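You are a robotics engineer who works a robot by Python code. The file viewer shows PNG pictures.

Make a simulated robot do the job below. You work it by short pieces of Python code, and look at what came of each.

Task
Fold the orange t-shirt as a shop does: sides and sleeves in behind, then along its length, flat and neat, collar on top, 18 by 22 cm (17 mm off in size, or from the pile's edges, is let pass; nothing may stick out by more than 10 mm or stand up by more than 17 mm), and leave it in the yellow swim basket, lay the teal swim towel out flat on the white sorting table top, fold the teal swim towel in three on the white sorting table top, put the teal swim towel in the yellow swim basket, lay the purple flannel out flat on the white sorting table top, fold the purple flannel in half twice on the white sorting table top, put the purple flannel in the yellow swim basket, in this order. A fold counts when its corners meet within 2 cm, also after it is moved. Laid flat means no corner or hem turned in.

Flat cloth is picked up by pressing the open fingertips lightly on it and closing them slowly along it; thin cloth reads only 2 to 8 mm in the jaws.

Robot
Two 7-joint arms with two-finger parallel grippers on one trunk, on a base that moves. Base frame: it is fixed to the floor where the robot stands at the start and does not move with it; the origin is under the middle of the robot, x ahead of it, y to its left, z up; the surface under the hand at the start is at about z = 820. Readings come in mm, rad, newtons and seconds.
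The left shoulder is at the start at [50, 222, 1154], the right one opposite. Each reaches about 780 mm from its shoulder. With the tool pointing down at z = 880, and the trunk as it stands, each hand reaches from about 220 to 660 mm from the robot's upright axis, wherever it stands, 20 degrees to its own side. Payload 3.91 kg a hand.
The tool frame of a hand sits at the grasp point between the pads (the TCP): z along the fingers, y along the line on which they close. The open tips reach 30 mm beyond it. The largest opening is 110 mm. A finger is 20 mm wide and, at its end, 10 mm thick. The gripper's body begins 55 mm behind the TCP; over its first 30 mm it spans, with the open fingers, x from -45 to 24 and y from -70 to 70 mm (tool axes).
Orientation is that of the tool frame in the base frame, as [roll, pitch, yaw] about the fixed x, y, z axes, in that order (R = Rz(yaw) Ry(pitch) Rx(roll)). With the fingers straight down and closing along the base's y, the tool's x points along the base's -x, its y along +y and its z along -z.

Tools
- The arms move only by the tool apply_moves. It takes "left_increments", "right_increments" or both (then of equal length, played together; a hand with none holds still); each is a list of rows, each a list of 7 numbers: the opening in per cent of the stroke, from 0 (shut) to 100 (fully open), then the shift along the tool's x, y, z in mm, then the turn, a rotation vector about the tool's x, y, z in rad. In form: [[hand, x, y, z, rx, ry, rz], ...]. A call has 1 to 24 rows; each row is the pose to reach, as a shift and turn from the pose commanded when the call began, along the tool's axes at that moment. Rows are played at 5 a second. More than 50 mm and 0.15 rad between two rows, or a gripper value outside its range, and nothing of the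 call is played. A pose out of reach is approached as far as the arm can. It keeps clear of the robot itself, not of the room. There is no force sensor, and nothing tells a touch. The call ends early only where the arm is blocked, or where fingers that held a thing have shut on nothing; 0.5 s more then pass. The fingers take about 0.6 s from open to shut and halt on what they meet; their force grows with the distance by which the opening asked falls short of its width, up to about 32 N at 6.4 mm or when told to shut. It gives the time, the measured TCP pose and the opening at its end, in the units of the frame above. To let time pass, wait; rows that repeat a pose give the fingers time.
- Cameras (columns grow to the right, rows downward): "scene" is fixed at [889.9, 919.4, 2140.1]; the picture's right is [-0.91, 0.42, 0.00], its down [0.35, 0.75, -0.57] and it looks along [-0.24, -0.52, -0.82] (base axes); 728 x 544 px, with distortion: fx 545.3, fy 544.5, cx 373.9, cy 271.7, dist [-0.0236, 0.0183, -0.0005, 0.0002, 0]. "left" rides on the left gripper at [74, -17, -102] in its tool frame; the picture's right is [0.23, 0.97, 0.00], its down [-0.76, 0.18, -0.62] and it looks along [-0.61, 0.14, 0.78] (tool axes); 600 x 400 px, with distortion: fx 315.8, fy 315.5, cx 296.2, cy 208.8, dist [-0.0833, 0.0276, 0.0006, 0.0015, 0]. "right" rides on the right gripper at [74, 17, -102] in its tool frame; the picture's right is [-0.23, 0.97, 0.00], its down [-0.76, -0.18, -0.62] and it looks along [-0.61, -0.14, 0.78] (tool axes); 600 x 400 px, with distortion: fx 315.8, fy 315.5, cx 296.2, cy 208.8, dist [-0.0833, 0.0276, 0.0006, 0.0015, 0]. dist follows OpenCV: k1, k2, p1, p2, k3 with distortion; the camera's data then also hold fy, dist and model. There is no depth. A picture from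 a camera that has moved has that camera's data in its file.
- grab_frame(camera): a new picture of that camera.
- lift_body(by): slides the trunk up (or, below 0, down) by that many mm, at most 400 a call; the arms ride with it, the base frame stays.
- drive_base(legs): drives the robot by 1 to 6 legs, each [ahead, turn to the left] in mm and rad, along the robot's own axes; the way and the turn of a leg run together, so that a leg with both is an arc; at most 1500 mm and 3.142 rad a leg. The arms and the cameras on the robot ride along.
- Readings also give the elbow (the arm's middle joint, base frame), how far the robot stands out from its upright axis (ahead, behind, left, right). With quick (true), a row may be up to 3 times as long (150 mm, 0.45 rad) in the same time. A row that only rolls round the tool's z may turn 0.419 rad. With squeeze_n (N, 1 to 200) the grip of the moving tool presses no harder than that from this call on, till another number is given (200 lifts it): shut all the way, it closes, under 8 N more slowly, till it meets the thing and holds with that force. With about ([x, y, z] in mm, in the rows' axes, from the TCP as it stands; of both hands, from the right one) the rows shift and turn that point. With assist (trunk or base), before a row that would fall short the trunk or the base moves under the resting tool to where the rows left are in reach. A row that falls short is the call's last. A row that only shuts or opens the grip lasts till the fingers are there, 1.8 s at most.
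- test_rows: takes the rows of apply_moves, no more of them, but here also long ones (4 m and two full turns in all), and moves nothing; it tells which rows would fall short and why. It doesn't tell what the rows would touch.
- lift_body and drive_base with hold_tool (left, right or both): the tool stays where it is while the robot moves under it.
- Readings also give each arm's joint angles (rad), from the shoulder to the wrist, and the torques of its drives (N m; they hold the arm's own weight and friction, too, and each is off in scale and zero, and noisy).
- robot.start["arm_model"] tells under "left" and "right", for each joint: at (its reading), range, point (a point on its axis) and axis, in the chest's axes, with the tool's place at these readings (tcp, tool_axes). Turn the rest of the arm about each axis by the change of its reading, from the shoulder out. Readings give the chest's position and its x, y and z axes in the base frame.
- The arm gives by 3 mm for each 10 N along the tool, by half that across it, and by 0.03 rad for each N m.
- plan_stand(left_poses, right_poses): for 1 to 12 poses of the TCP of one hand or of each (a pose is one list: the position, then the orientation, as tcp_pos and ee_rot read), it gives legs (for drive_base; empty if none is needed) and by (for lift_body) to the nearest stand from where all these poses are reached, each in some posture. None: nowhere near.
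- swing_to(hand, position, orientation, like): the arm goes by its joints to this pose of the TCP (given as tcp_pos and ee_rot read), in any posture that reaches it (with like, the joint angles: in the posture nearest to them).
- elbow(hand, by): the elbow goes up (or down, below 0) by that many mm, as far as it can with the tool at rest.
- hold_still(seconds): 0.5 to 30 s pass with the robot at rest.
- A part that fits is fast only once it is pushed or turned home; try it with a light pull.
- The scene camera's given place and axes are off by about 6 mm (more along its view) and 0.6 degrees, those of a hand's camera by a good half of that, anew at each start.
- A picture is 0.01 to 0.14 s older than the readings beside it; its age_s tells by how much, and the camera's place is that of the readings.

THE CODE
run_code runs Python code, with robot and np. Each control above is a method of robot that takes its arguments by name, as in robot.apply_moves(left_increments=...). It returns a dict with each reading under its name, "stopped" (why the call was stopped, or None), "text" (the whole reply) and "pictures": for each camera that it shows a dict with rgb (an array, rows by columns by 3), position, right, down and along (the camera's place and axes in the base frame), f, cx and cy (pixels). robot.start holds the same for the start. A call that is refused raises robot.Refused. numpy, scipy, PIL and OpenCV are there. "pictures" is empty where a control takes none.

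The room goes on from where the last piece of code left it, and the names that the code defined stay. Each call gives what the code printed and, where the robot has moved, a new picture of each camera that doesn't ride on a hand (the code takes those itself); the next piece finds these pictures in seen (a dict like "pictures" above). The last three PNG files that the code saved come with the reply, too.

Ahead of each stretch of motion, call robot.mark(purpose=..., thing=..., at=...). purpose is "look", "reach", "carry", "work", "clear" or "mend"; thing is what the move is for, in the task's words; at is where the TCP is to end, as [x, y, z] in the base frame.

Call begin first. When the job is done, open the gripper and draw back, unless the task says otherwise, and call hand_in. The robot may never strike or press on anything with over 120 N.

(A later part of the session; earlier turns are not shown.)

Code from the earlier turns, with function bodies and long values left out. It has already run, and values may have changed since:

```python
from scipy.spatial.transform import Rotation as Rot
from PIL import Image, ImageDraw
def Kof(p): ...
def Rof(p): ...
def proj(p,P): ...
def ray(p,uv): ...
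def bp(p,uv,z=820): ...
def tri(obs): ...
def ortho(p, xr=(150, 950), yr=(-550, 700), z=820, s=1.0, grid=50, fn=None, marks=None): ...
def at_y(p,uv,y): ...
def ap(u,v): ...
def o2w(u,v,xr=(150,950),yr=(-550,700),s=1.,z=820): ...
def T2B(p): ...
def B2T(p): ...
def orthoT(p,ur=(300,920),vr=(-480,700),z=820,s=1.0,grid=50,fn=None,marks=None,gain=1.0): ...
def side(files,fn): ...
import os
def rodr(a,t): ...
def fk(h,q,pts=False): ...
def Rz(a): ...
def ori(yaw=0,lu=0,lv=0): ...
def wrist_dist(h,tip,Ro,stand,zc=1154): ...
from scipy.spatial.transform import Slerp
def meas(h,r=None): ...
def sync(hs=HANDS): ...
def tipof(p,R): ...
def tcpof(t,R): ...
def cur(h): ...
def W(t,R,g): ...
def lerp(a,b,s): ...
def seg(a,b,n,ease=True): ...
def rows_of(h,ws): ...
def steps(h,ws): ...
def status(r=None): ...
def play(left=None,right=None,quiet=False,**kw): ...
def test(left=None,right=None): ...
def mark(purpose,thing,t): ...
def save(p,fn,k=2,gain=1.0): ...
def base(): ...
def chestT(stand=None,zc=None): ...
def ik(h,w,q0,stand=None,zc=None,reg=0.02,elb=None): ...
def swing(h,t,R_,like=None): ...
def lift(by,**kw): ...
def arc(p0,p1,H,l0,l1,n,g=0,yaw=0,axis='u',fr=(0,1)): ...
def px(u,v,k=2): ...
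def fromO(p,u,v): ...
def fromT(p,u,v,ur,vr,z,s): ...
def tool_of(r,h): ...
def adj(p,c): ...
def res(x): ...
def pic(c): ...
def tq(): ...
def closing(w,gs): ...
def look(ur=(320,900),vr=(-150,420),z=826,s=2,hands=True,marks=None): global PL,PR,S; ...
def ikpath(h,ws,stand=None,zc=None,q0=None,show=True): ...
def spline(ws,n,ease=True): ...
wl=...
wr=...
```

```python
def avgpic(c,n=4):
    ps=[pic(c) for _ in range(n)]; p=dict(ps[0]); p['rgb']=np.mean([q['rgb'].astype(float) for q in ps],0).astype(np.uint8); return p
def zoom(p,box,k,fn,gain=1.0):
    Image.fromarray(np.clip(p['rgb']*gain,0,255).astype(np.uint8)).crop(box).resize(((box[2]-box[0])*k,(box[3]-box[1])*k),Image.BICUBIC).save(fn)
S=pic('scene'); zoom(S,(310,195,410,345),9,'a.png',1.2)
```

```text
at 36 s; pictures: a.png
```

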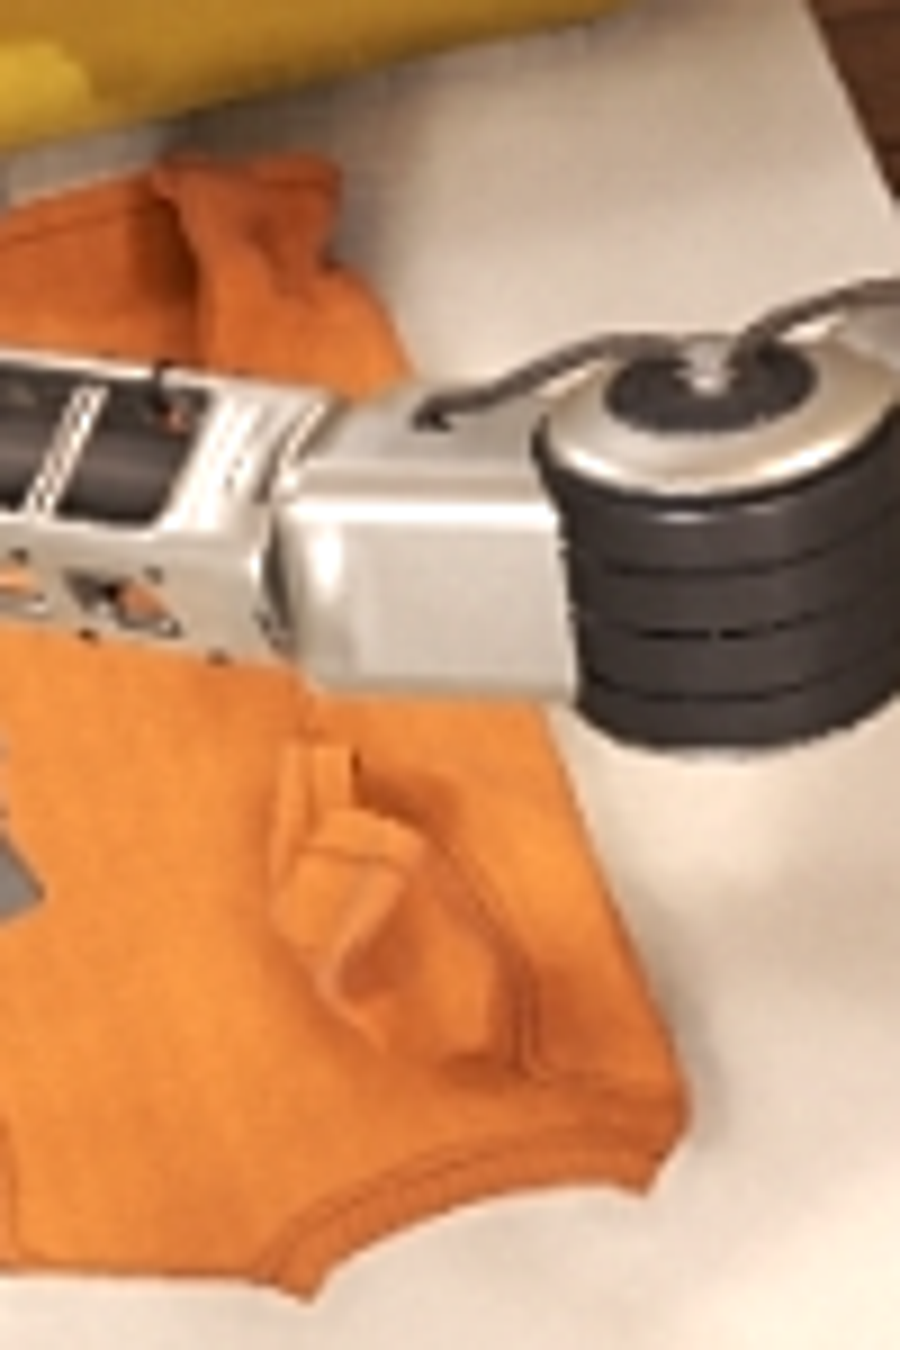

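```python
mark('mend','orange t-shirt',(530,215,880))
wl=spline([cur('left'),W((600,220,920),ori(0,5),36),W((530,215,885),ori(0,0),30)],8)
wr=spline([cur('right'),W((580,-33,915),ori(0,5),30),W((540,-35,880),ori(0,0),14)],8)
play(wl,wr); look()
```

```text
left tip [528.7 214.9 885. ] err [-1.3 -0.1  0. ] rot err 0.003 w 30.0 q [ 1.98  0.73 -2.22  2.29  1.58 -1.1   1.46] elbow [ 480.  469. 1235.]
right tip [538.7 -34.5 880.6] err [-1.3  0.5  0.6] rot err 0.007 w 14.4 q [ 1.87  0.53 -2.08  2.17 -1.55  1.13 -1.58] elbow [ 517. -297. 1222.]
t 38.4 chest [ 211.   61. 1153.] stopped None
at 38 s; pictures: scene, b.png, c.png, a.png
```

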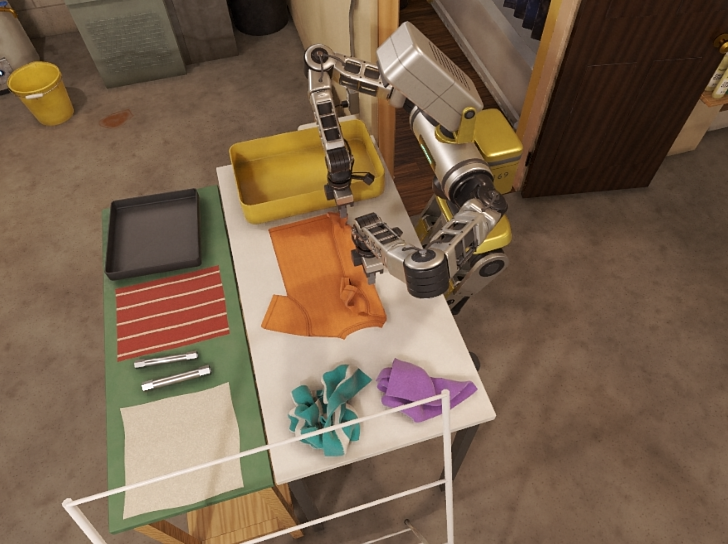

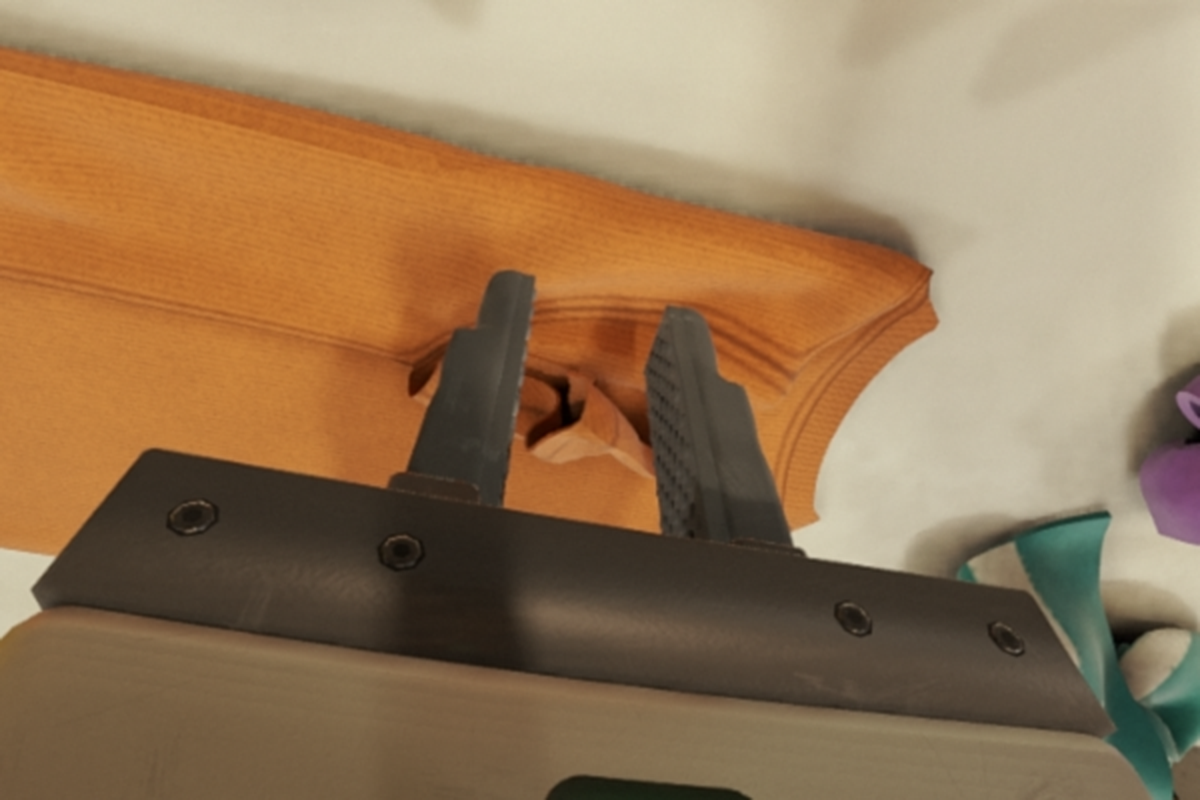

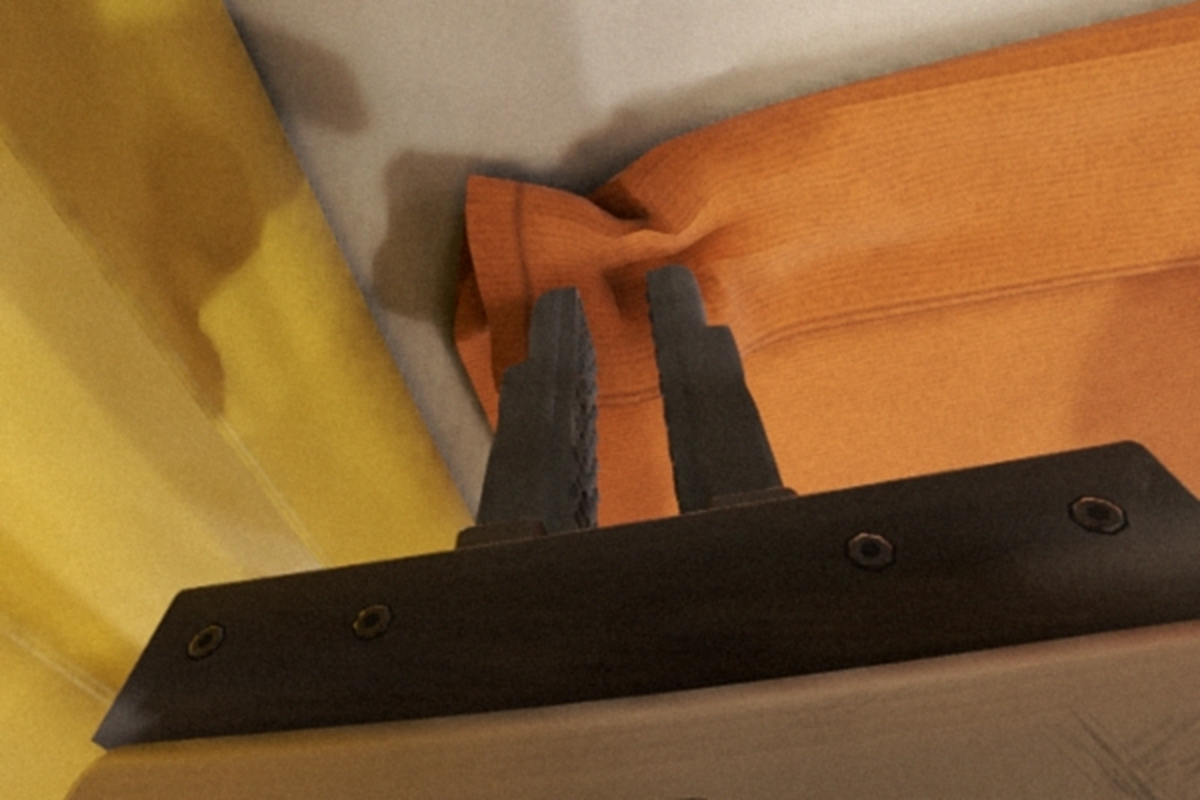

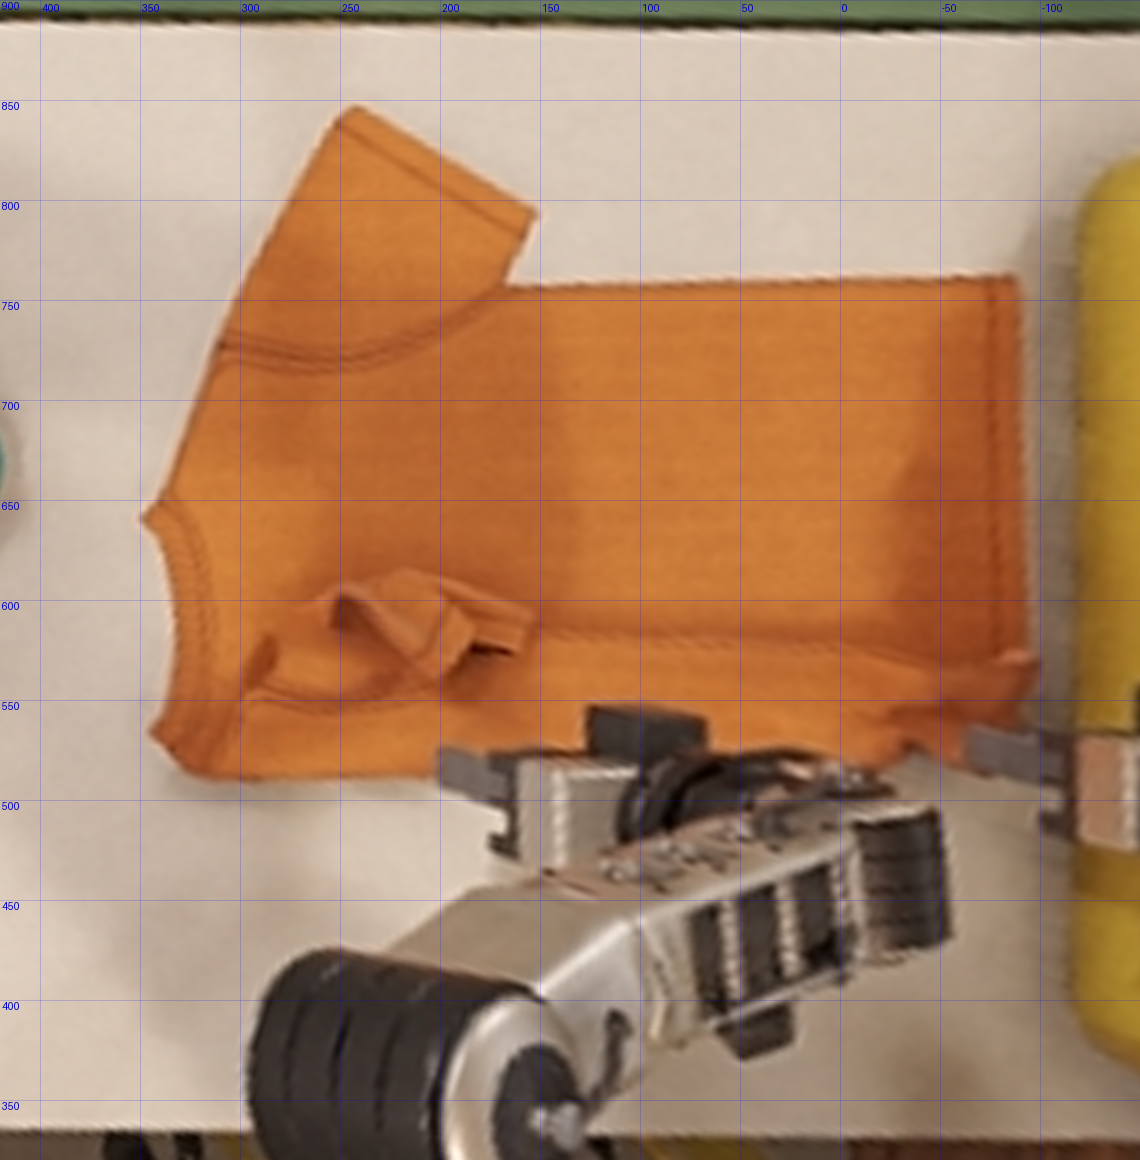

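```python
def sT(u,v,ur=(320,900),vr=(-150,420),z=826,s=2): return fromT(S,u,v,ur,vr,z,s)
for nm,a,b,p in (('tail tip',(530,452),(432,678),PL),('low corner',(410,372),(518,653),PL),('hem fold corner',(468,177),(1000,778),PR)):
    X,e=tri([(p,px(*a)),(S,sT(*b))]); print(nm,B2T(X).round(1),np.round(e,1))
orthoT(PL,ur=(480,700),vr=(120,360),z=830,s=3,grid=20,fn='/tmp/1.png'); orthoT(PR,ur=(480,700),vr=(-130,60),z=830,s=3,grid=20,fn='/tmp/2.png'); side(['/tmp/1.png','/tmp/2.png'],'a.png')
os.remove('/tmp/1.png'); os.remove('/tmp/2.png')
```

```text
tail tip [574.1 218.3 871.3] [13.9 13.9]
low corner [578.3 169.3 847.1] [5.2 5.2]
hem fold corner [512.6 -69.4 837.5] [0.9 0.9]
at 38 s; pictures: a.png
```

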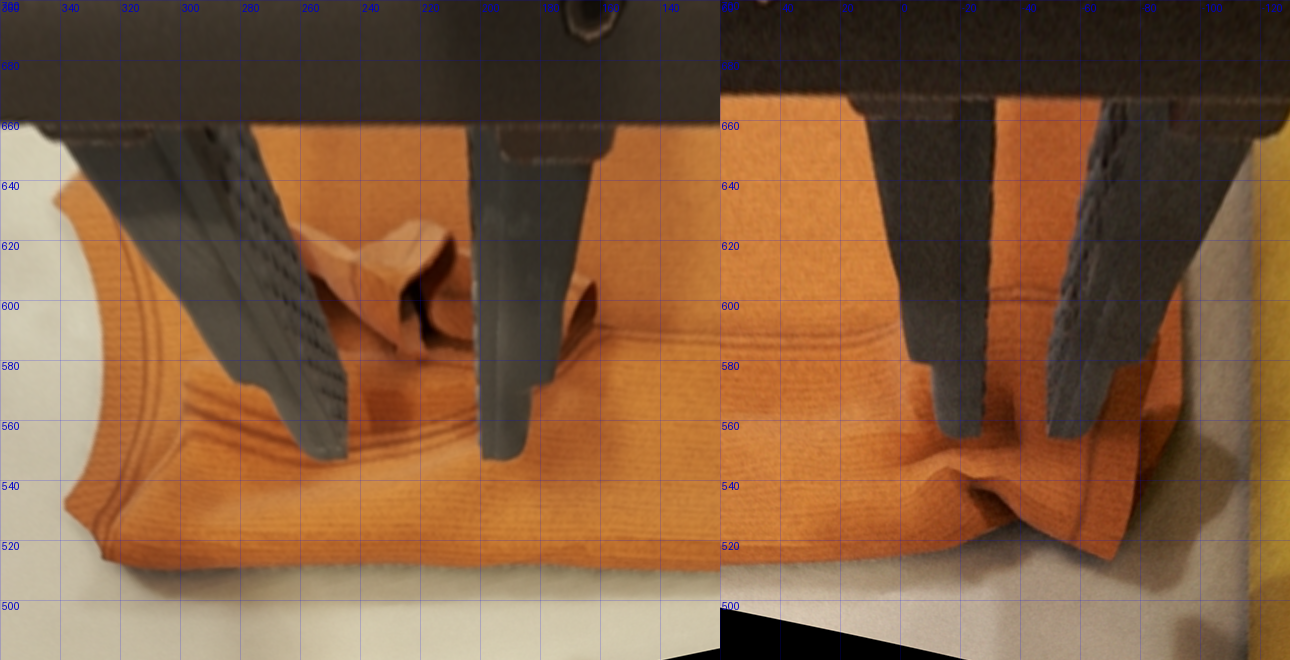

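```python
O=ori(0,0)
wl=[W((535,216,868),O,30),W((541,216,848),O,30),W((547,216,836),O,30),W((558,216,832),O,30),W((574,216,832),O,30),W((592,216,832),O,32),W((610,217,832),O,36),W((628,219,832),O,40),W((646,221,832),O,44),W((662,222,832),O,46),W((676,222,838),O,46),W((686,222,856),O,46),W((690,222,880),O,46)]
wr=[W((537,-32,866),O,30),W((535,-32,848),O,42),W((534,-32,834),O,42),W((534,-32,826),O,42),W((534,-32,824),O,42),W((534,-35,824),O,42),W((534,-38,824),O,48),W((534,-41,824),O,54),W((534,-42,824),O,62),W((534,-42,824),O,62),W((534,-41,836),O,62),W((536,-38,858),O,62),W((540,-35,882),O,62)]
mark('mend','orange t-shirt',(676,222,838))
play(wl,wr); look()
```

```text
left tip [689.2 222.1 880.6] err [-0.8  0.1  0.6] rot err 0.005 w 44.4 q [ 1.81  0.57 -2.08  1.61  1.77 -1.19  0.95] elbow [ 517.  429. 1204.]
right tip [538.8 -35.3 882. ] err [-1.2 -0.3  0. ] rot err 0.005 w 61.8 q [ 1.88  0.52 -2.08  2.17 -1.54  1.13 -1.58] elbow [ 517. -295. 1224.]
t 41.5 chest [ 211.   61. 1153.] stopped None
at 41 s; pictures: scene, b.png, c.png, a.png
```

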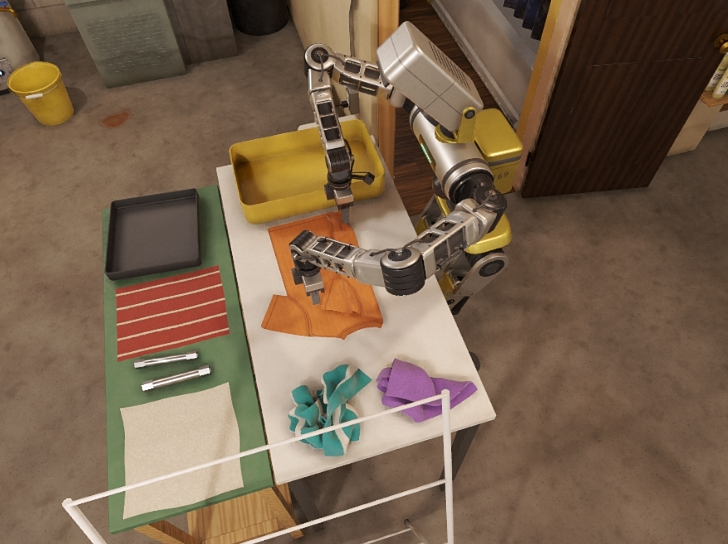

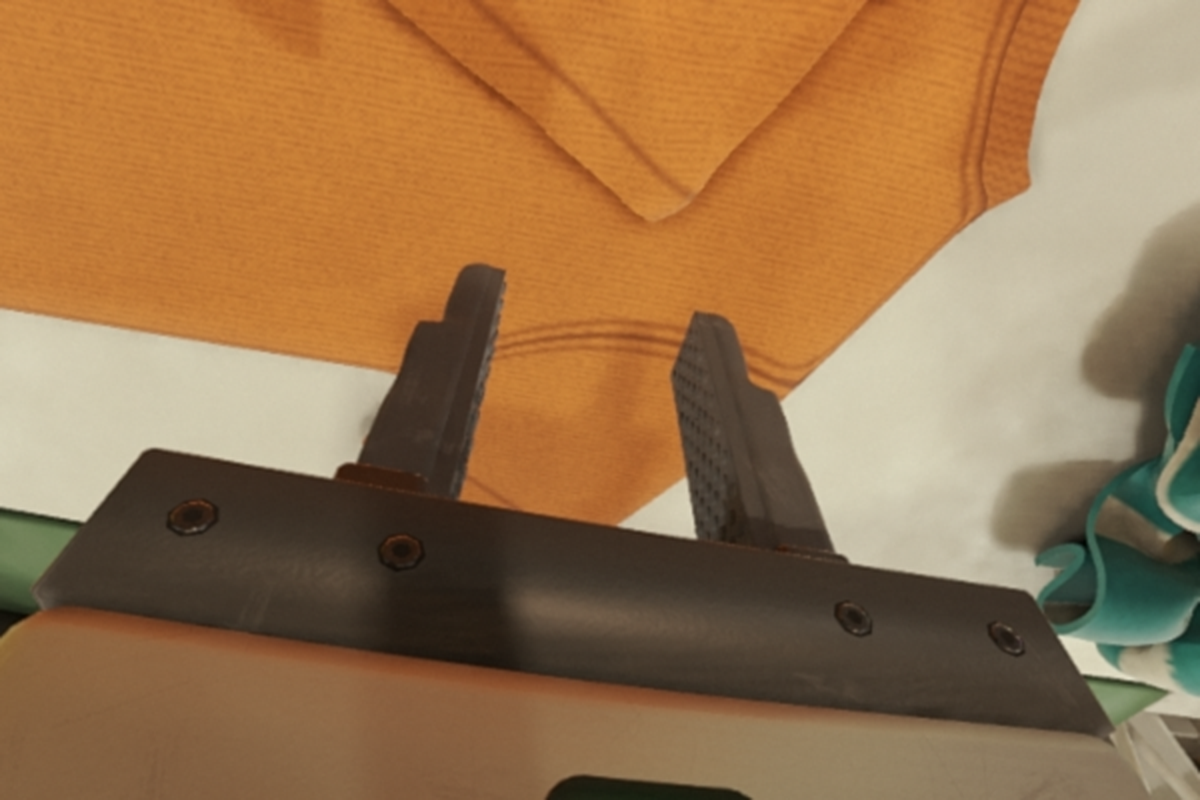

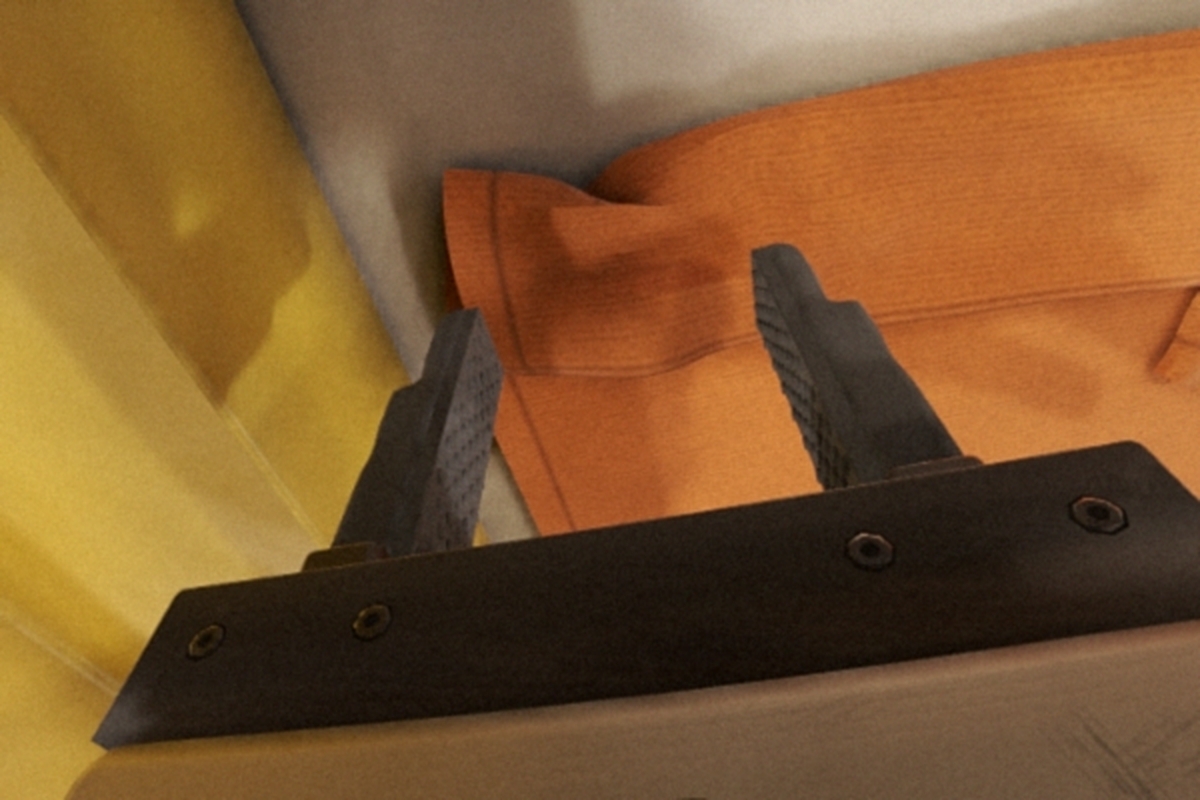

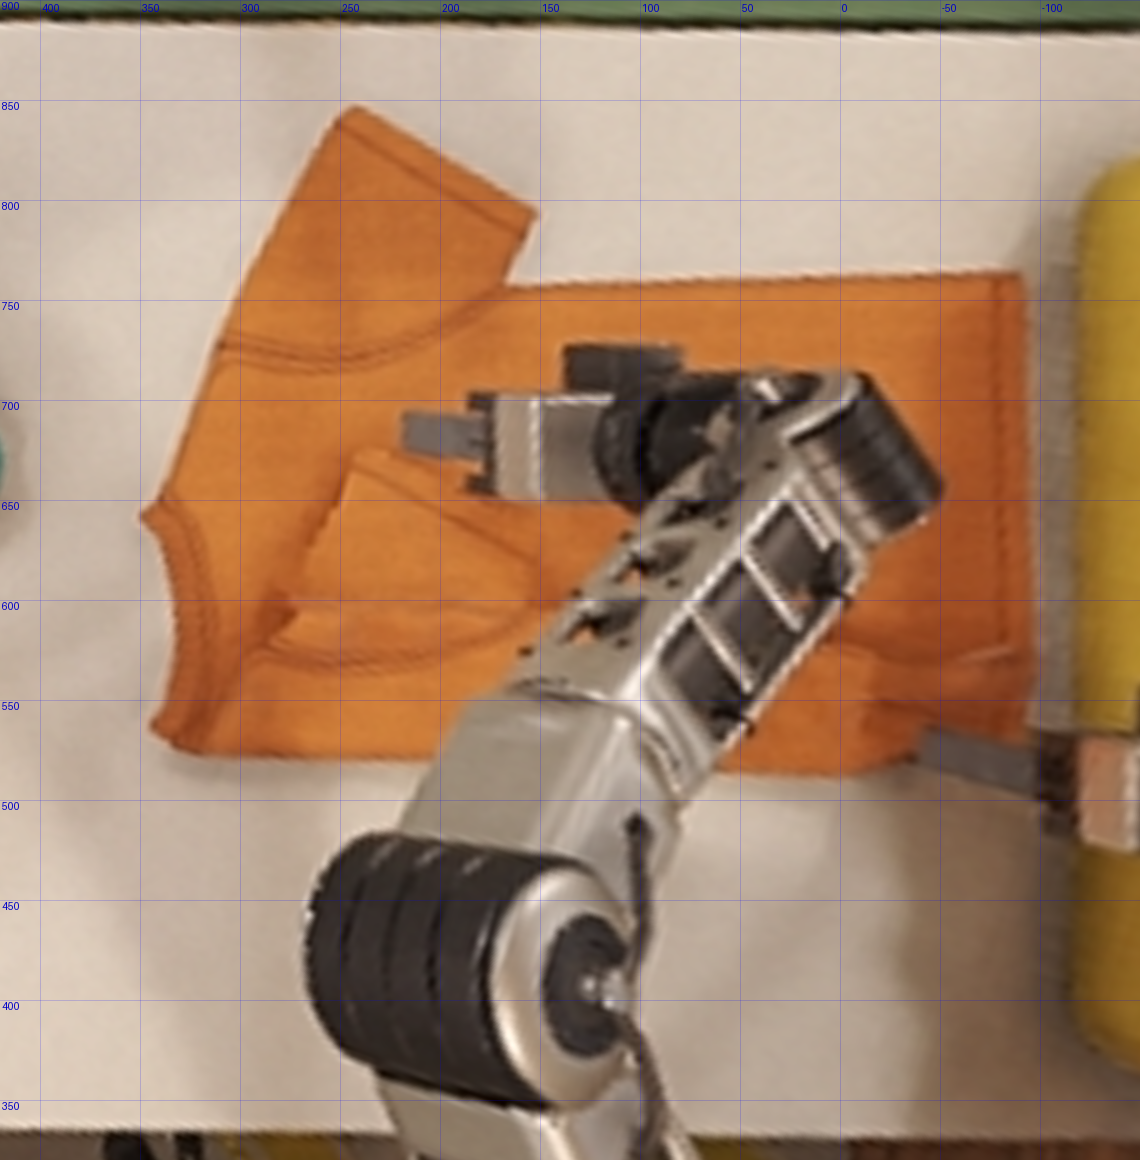

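```python
O9=ori(-90,1.5,0)
wl=spline([cur('left'),W((640,255,872),ori(-60,1),70),W((608,268,845),O9,80)],14)+[W((608,268,830),O9,80),W((608,268,822),O9,80)]
wr=spline([cur('right'),W((660,-50,885),ori(-50),45),W((738,-68,860),ori(-90,0,4),36)],16)
print(steps('left',wl),steps('right',wr)); test(wl,wr)
mark('mend','orange t-shirt',(608,268,822))
play(wl,wr); tq(); look()
```

```text
(np.float64(15.0), 0.1450959732704986) (np.float64(15.874545624287958), 0.12454094653217408)
every row is in reach
left tip [607.3 267.9 823.5] err [-0.7 -0.1  1.5] rot err 0.005 w 80.3 q [ 1.72  0.81 -2.14  1.92  1.53 -1.11 -0.48] elbow [ 479.  488. 1175.]
right tip [737.  -68.1 860.5] err [-1.  -0.1  0.5] rot err 0.004 w 37.7 q [ 1.74  0.32 -2.12  1.28 -1.3   1.2  -0.71] elbow [ 545. -239. 1191.]
t 45.3 chest [ 211.   61. 1154.] stopped None
  tq [9.64, -1.08, 3.88, 0.27, 0.07, 0.06, 0.05] [21.37, -0.08, 6.18, -1.92, -0.24, 0.07, -0.06]
at 45 s; pictures: scene, b.png, c.png, a.png
```

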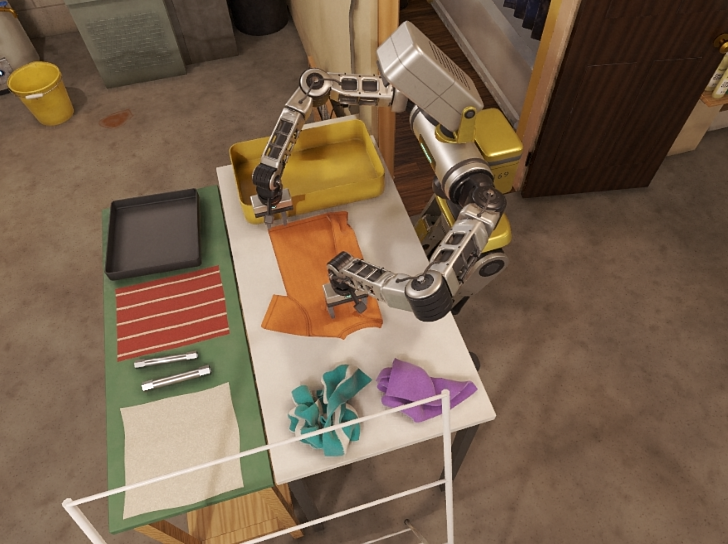

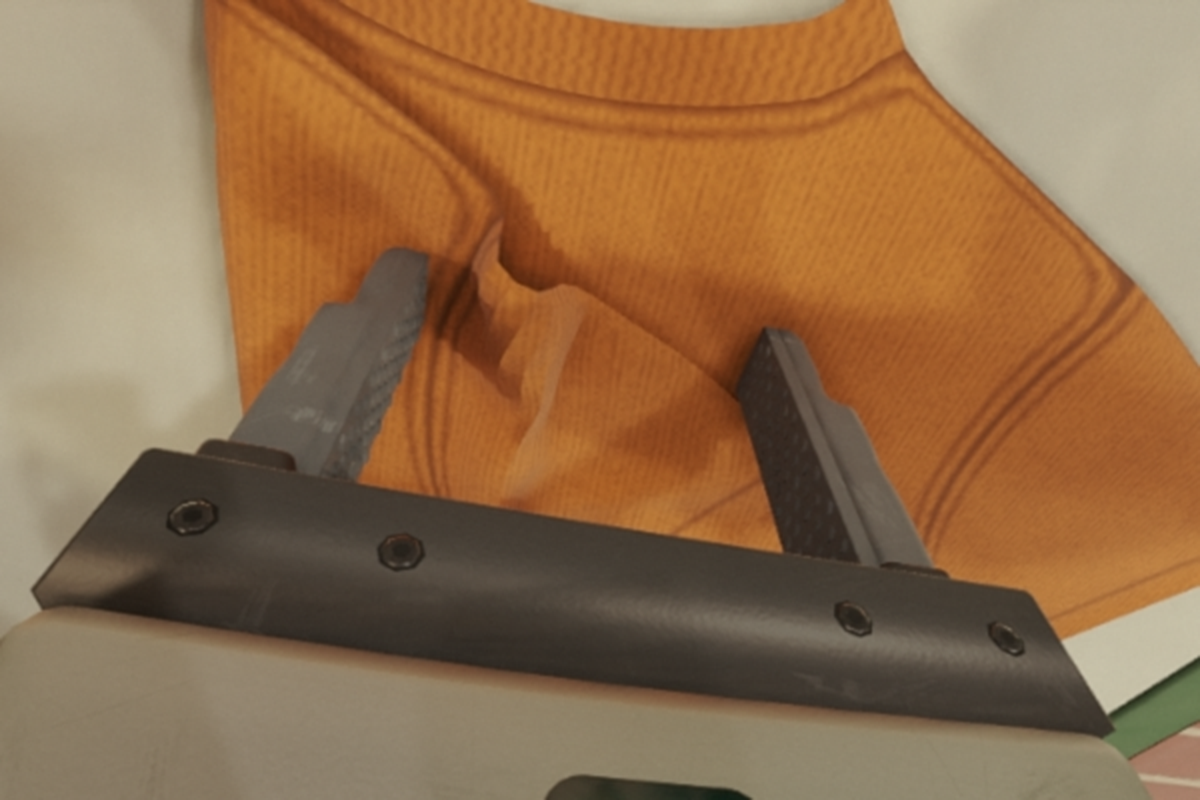

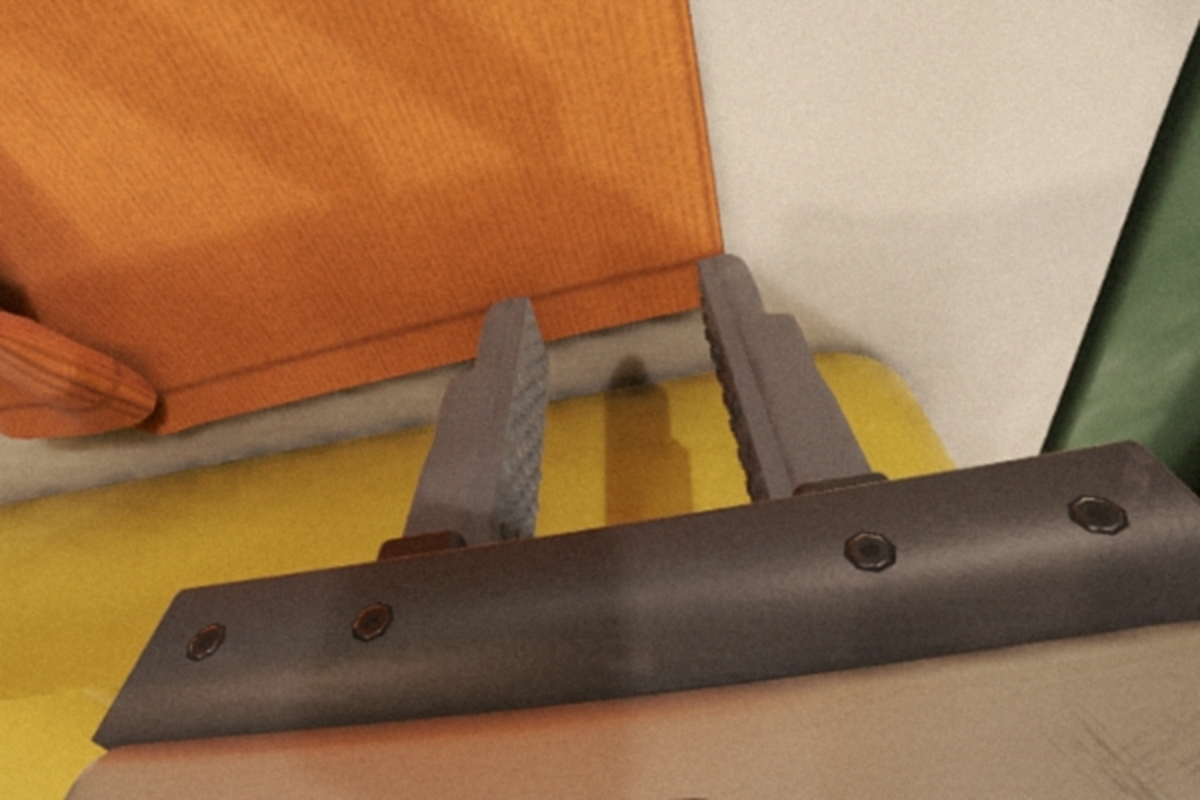

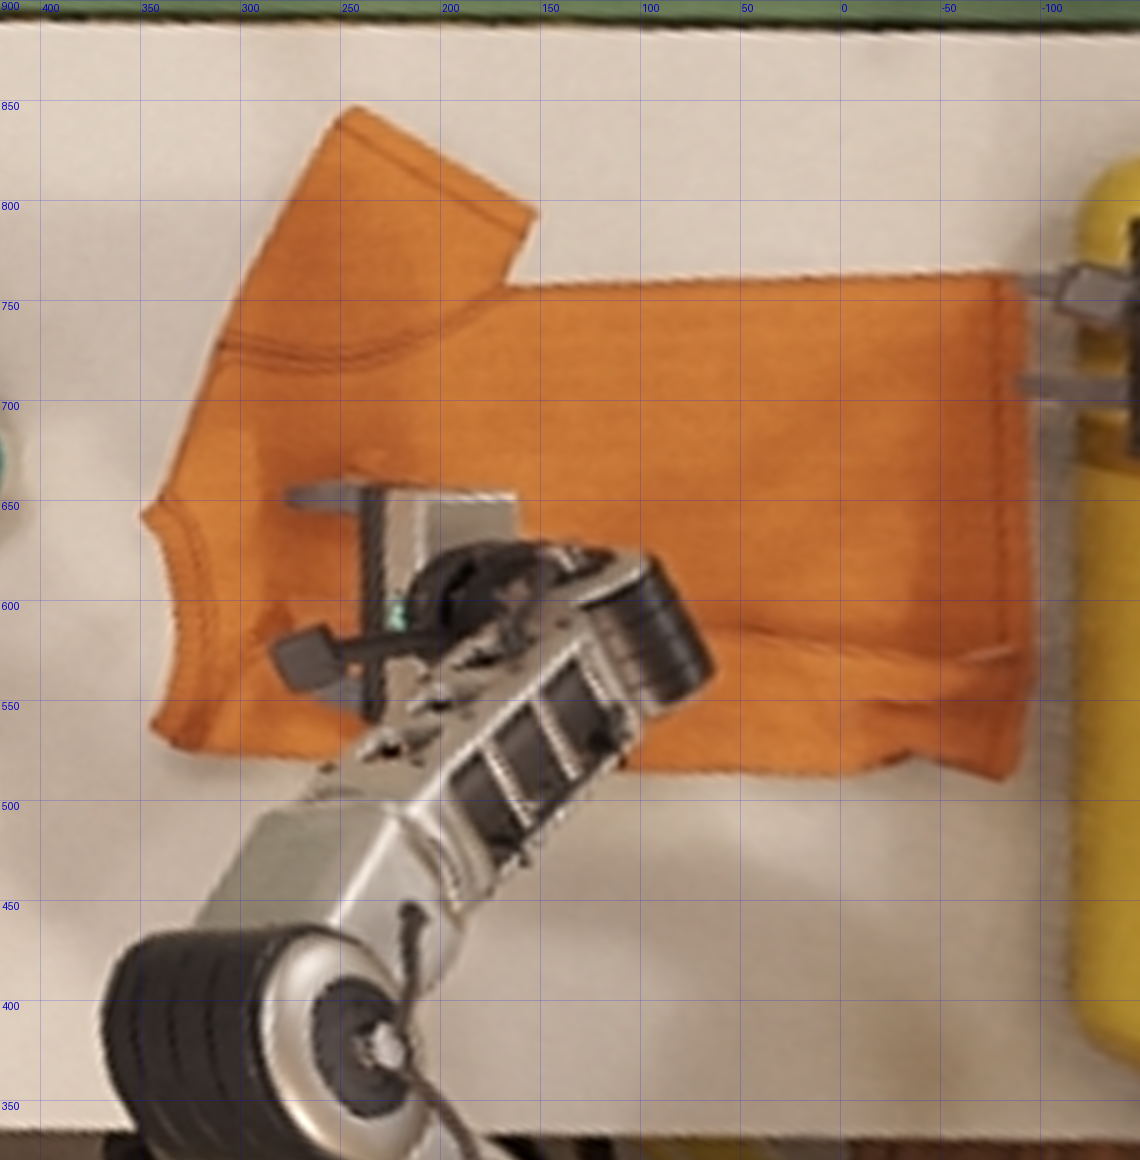

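```python
wl=[W((608-2.8*min(i+1,5),268,822),O9,80+5.6*min(i,5)) for i in range(6)]
wl+=[W((594,268,832),O9,108)]+spline([W((594,268,832),O9,108),W((625,262,868),ori(-90),90),W((760,236,880),ori(-100),40),W((800,230,862),ori(-105),36)],10)
print(steps('left',wl)); play(wl); look()
```

```text
(np.float64(30.241333576030655), 0.037594021573657536)
left tip [798.7 230.5 862. ] err [-1.3  0.5  0. ] rot err 0.002 w 35.5 q [ 1.59  0.32 -1.93  0.9   1.81 -1.31 -1.28] elbow [ 550.  359. 1152.]
right tip [737.3 -68.  860.7] err [-0.7 -0.   0.7] rot err 0.006 w 37.7 q [ 1.74  0.32 -2.12  1.28 -1.3   1.2  -0.71] elbow [ 545. -239. 1191.]
t 49.2 chest [ 211.   61. 1153.] stopped None
at 49 s; pictures: scene, b.png, c.png, a.png
```

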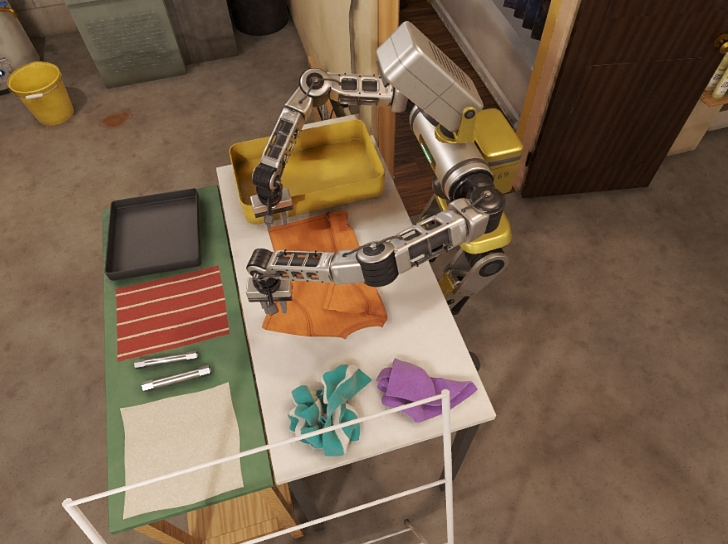

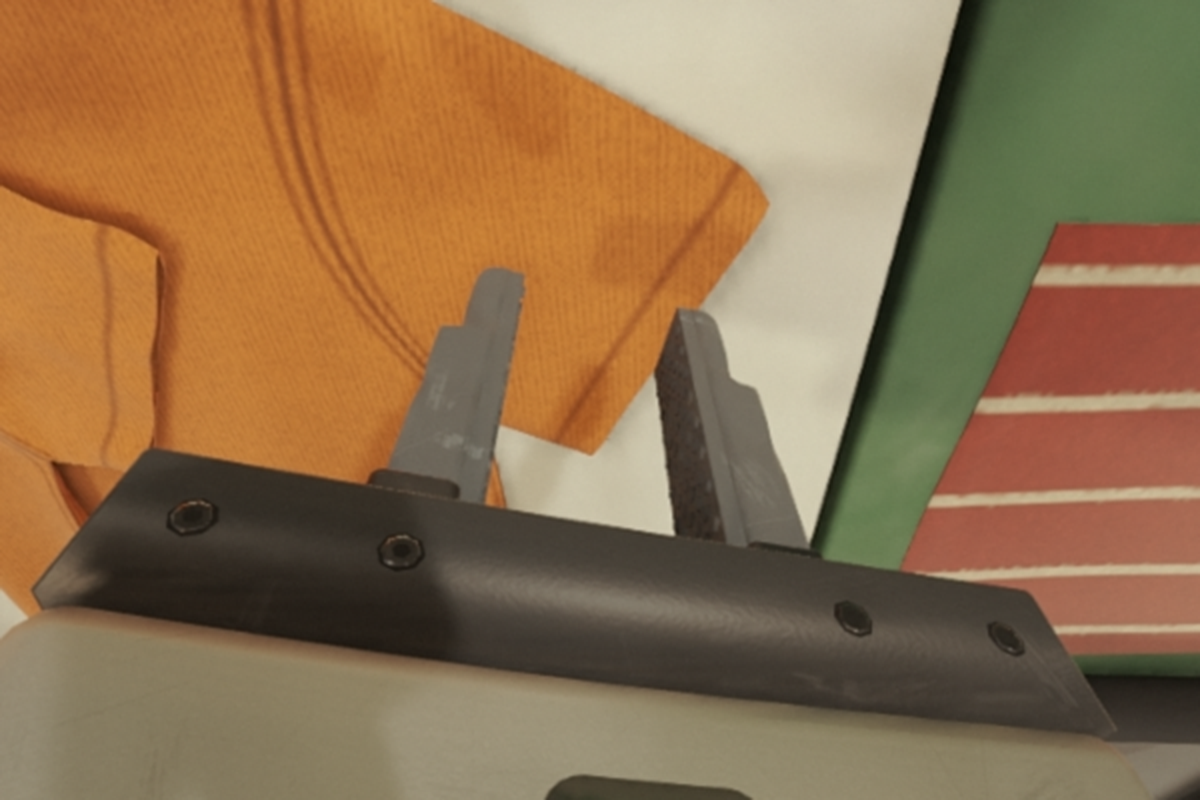

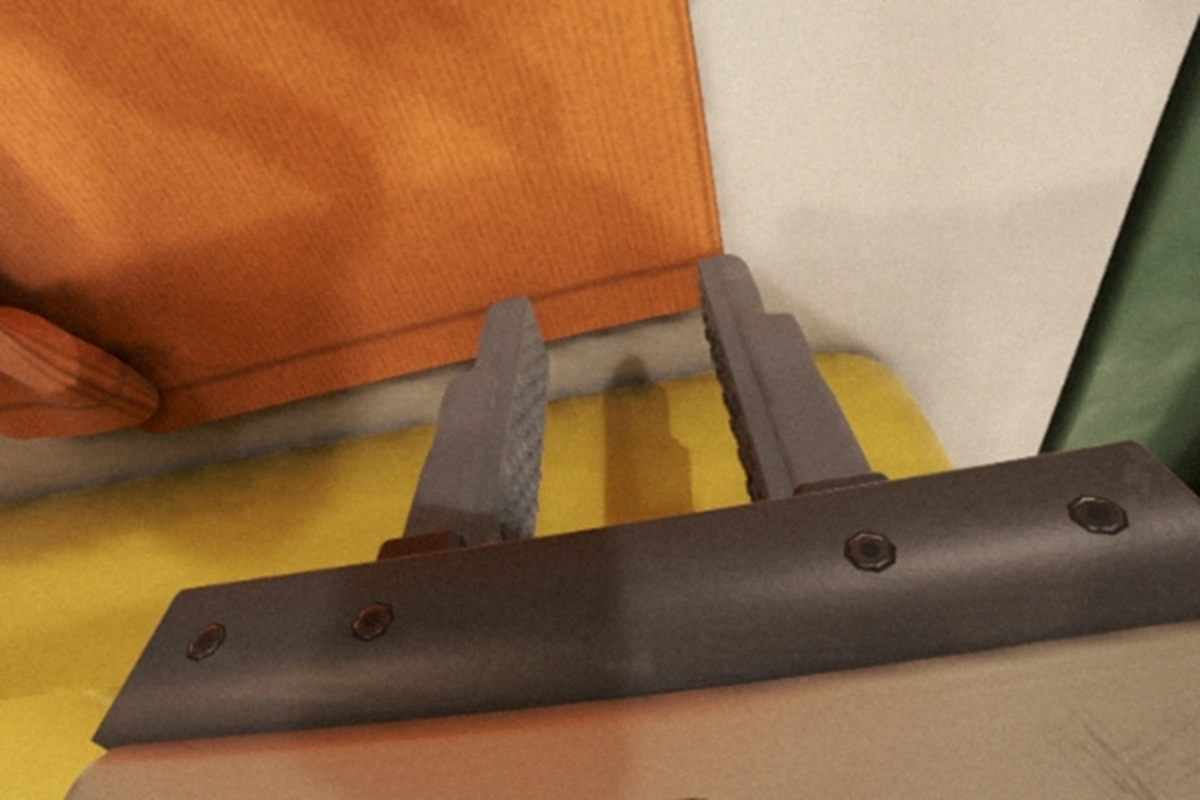

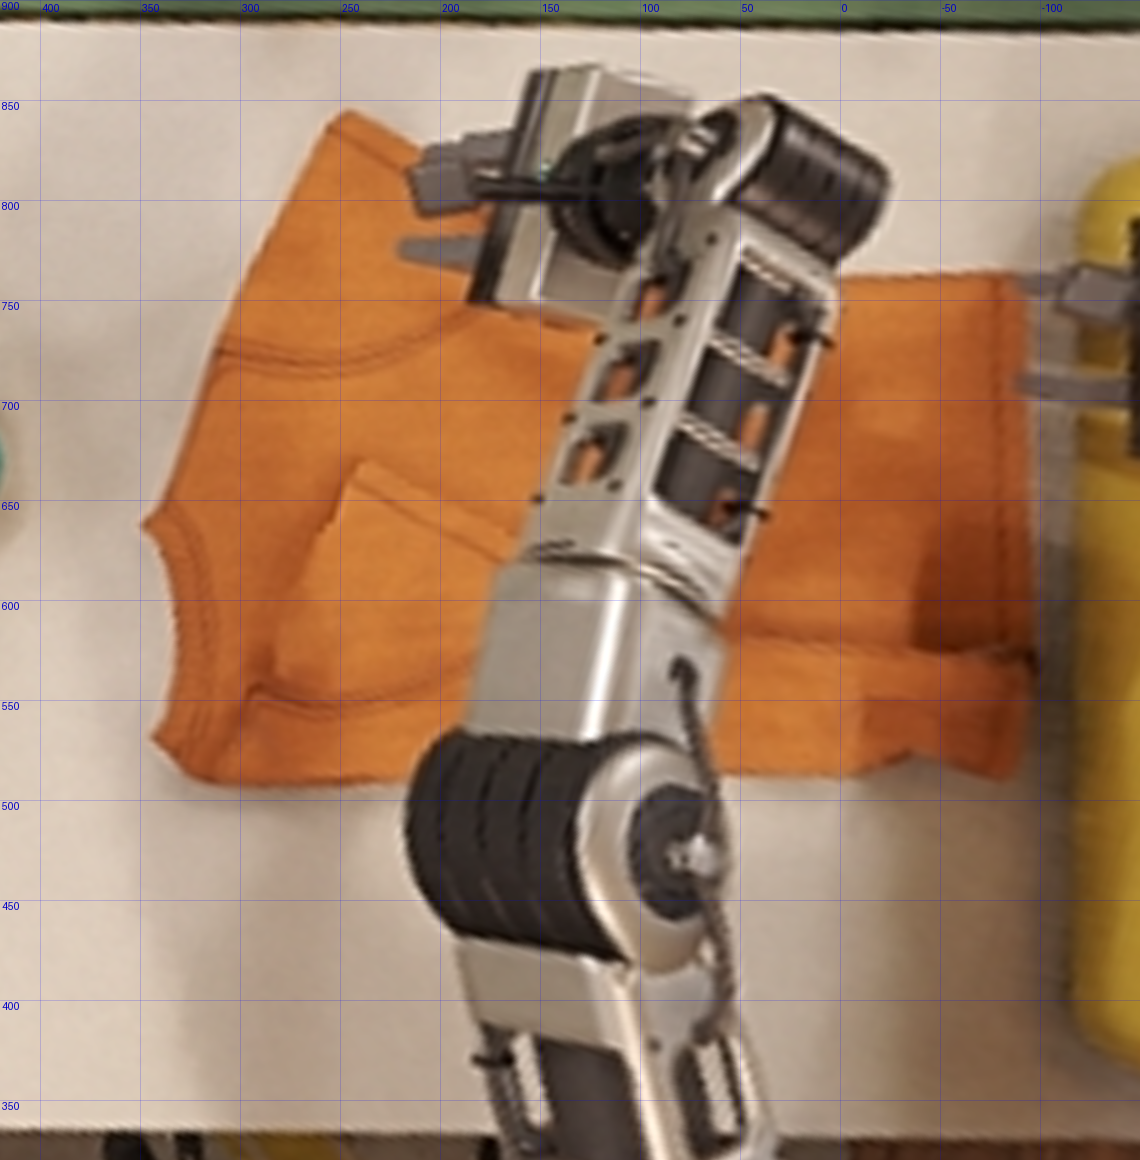

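```python
def pair(a,b,fn='a.png'):
    ims=[]
    for kw in (a,b):
        orthoT(fn='/tmp/t.png',**kw); ims.append(Image.open('/tmp/t.png').copy())
    os.remove('/tmp/t.png')
    o=Image.new('RGB',(sum(i.width for i in ims),max(i.height for i in ims))); x=0
    for i in ims: o.paste(i,(x,0)); x+=i.width
    o.save(fn)
pair(dict(p=PL,ur=(700,880),vr=(130,300),z=824,s=4,grid=20),dict(p=PR,ur=(640,820),vr=(-130,20),z=823,s=4,grid=20))
```

```text
at 49 s; pictures: a.png
```

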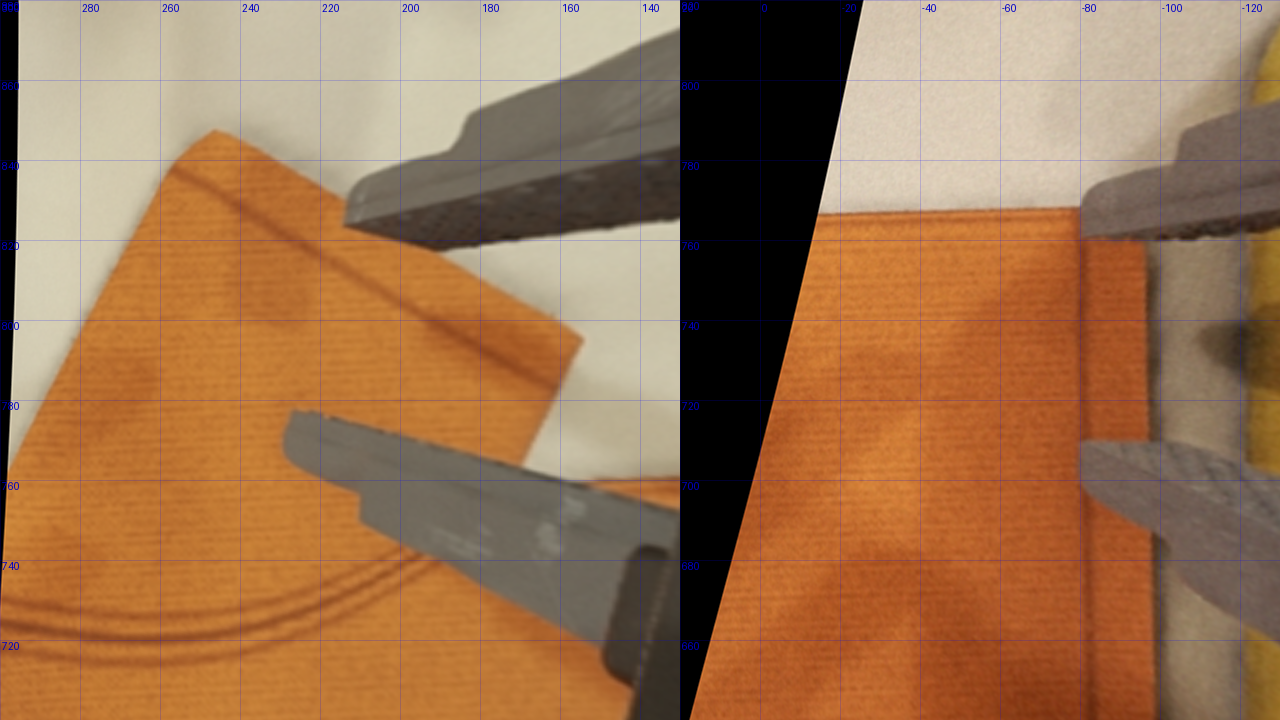

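```python
def bite(edge,n,R_,z,w=26,inset=5,step=7):
    """edge: point on the cloth's edge, n: outward unit direction. Returns the pose to land on and the closing rows (inner finger stays)."""
    n=np.array([n[0],n[1],0.]); n/=np.linalg.norm(n)
    inner=np.array([edge[0],edge[1],z])-n*(inset+w)
    land=W(inner+n*w/2,R_,w)
    gs=list(np.arange(w-step,3,-step))+[0]
    rows=[]; prev=w
    for g in gs:
        rows.append(W(inner+n*max(g,3)/2,R_,prev)); prev=g
    rows+=[W(inner+n*1.5,R_,0)]*2
    return land,rows
def above(w,dz,g=None): return W(w[0]+[0,0,dz],w[1],w[2] if g is None else g)
ll,cl=bite((833.8,222),(0.866,-0.5),ori(-120),820.5)
lr,cr=bite((768,-72),(1,0),ori(-90,0,4),821.0)
wl=spline([cur('left'),above(ll,14),ll],5); wr=spline([cur('right'),above(lr,14),lr],5)
mark('reach','orange t-shirt',ll[0])
play(wl,wr)
mark('work','orange t-shirt',cl[-1][0])
play(cl,cr); look()
```

```text
left tip [817.5 230.9 822.6] err [-0.7 -0.1  2.1] rot err 0.002 w 25.5 q [ 1.47  0.21 -1.88  0.63  1.78 -1.29 -1.68] elbow [ 555.  325. 1117.]
right tip [749.6 -71.5 823.1] err [-0.4  0.5  2.1] rot err 0.005 w 25.9 q [ 1.64  0.27 -2.13  1.15 -1.32  1.17 -0.76] elbow [ 551. -226. 1164.]
t 51.0 chest [ 210.   61. 1153.] stopped None
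left tip [807.8 236.6 822.7] err [-0.5 -0.1  2.2] rot err 0.003 w 3.3 q [ 1.5   0.26 -1.94  0.75  1.82 -1.26 -1.64] elbow [ 553.  342. 1126.]
right tip [737.7 -71.5 823.2] err [-0.8  0.5  2.2] rot err 0.002 w 0.0 q [ 1.66  0.3  -2.14  1.23 -1.34  1.15 -0.72] elbow [ 549. -234. 1168.]
t 58.1 chest [ 210.   61. 1153.] stopped None
at 58 s; pictures: scene, b.png, c.png, a.png
```

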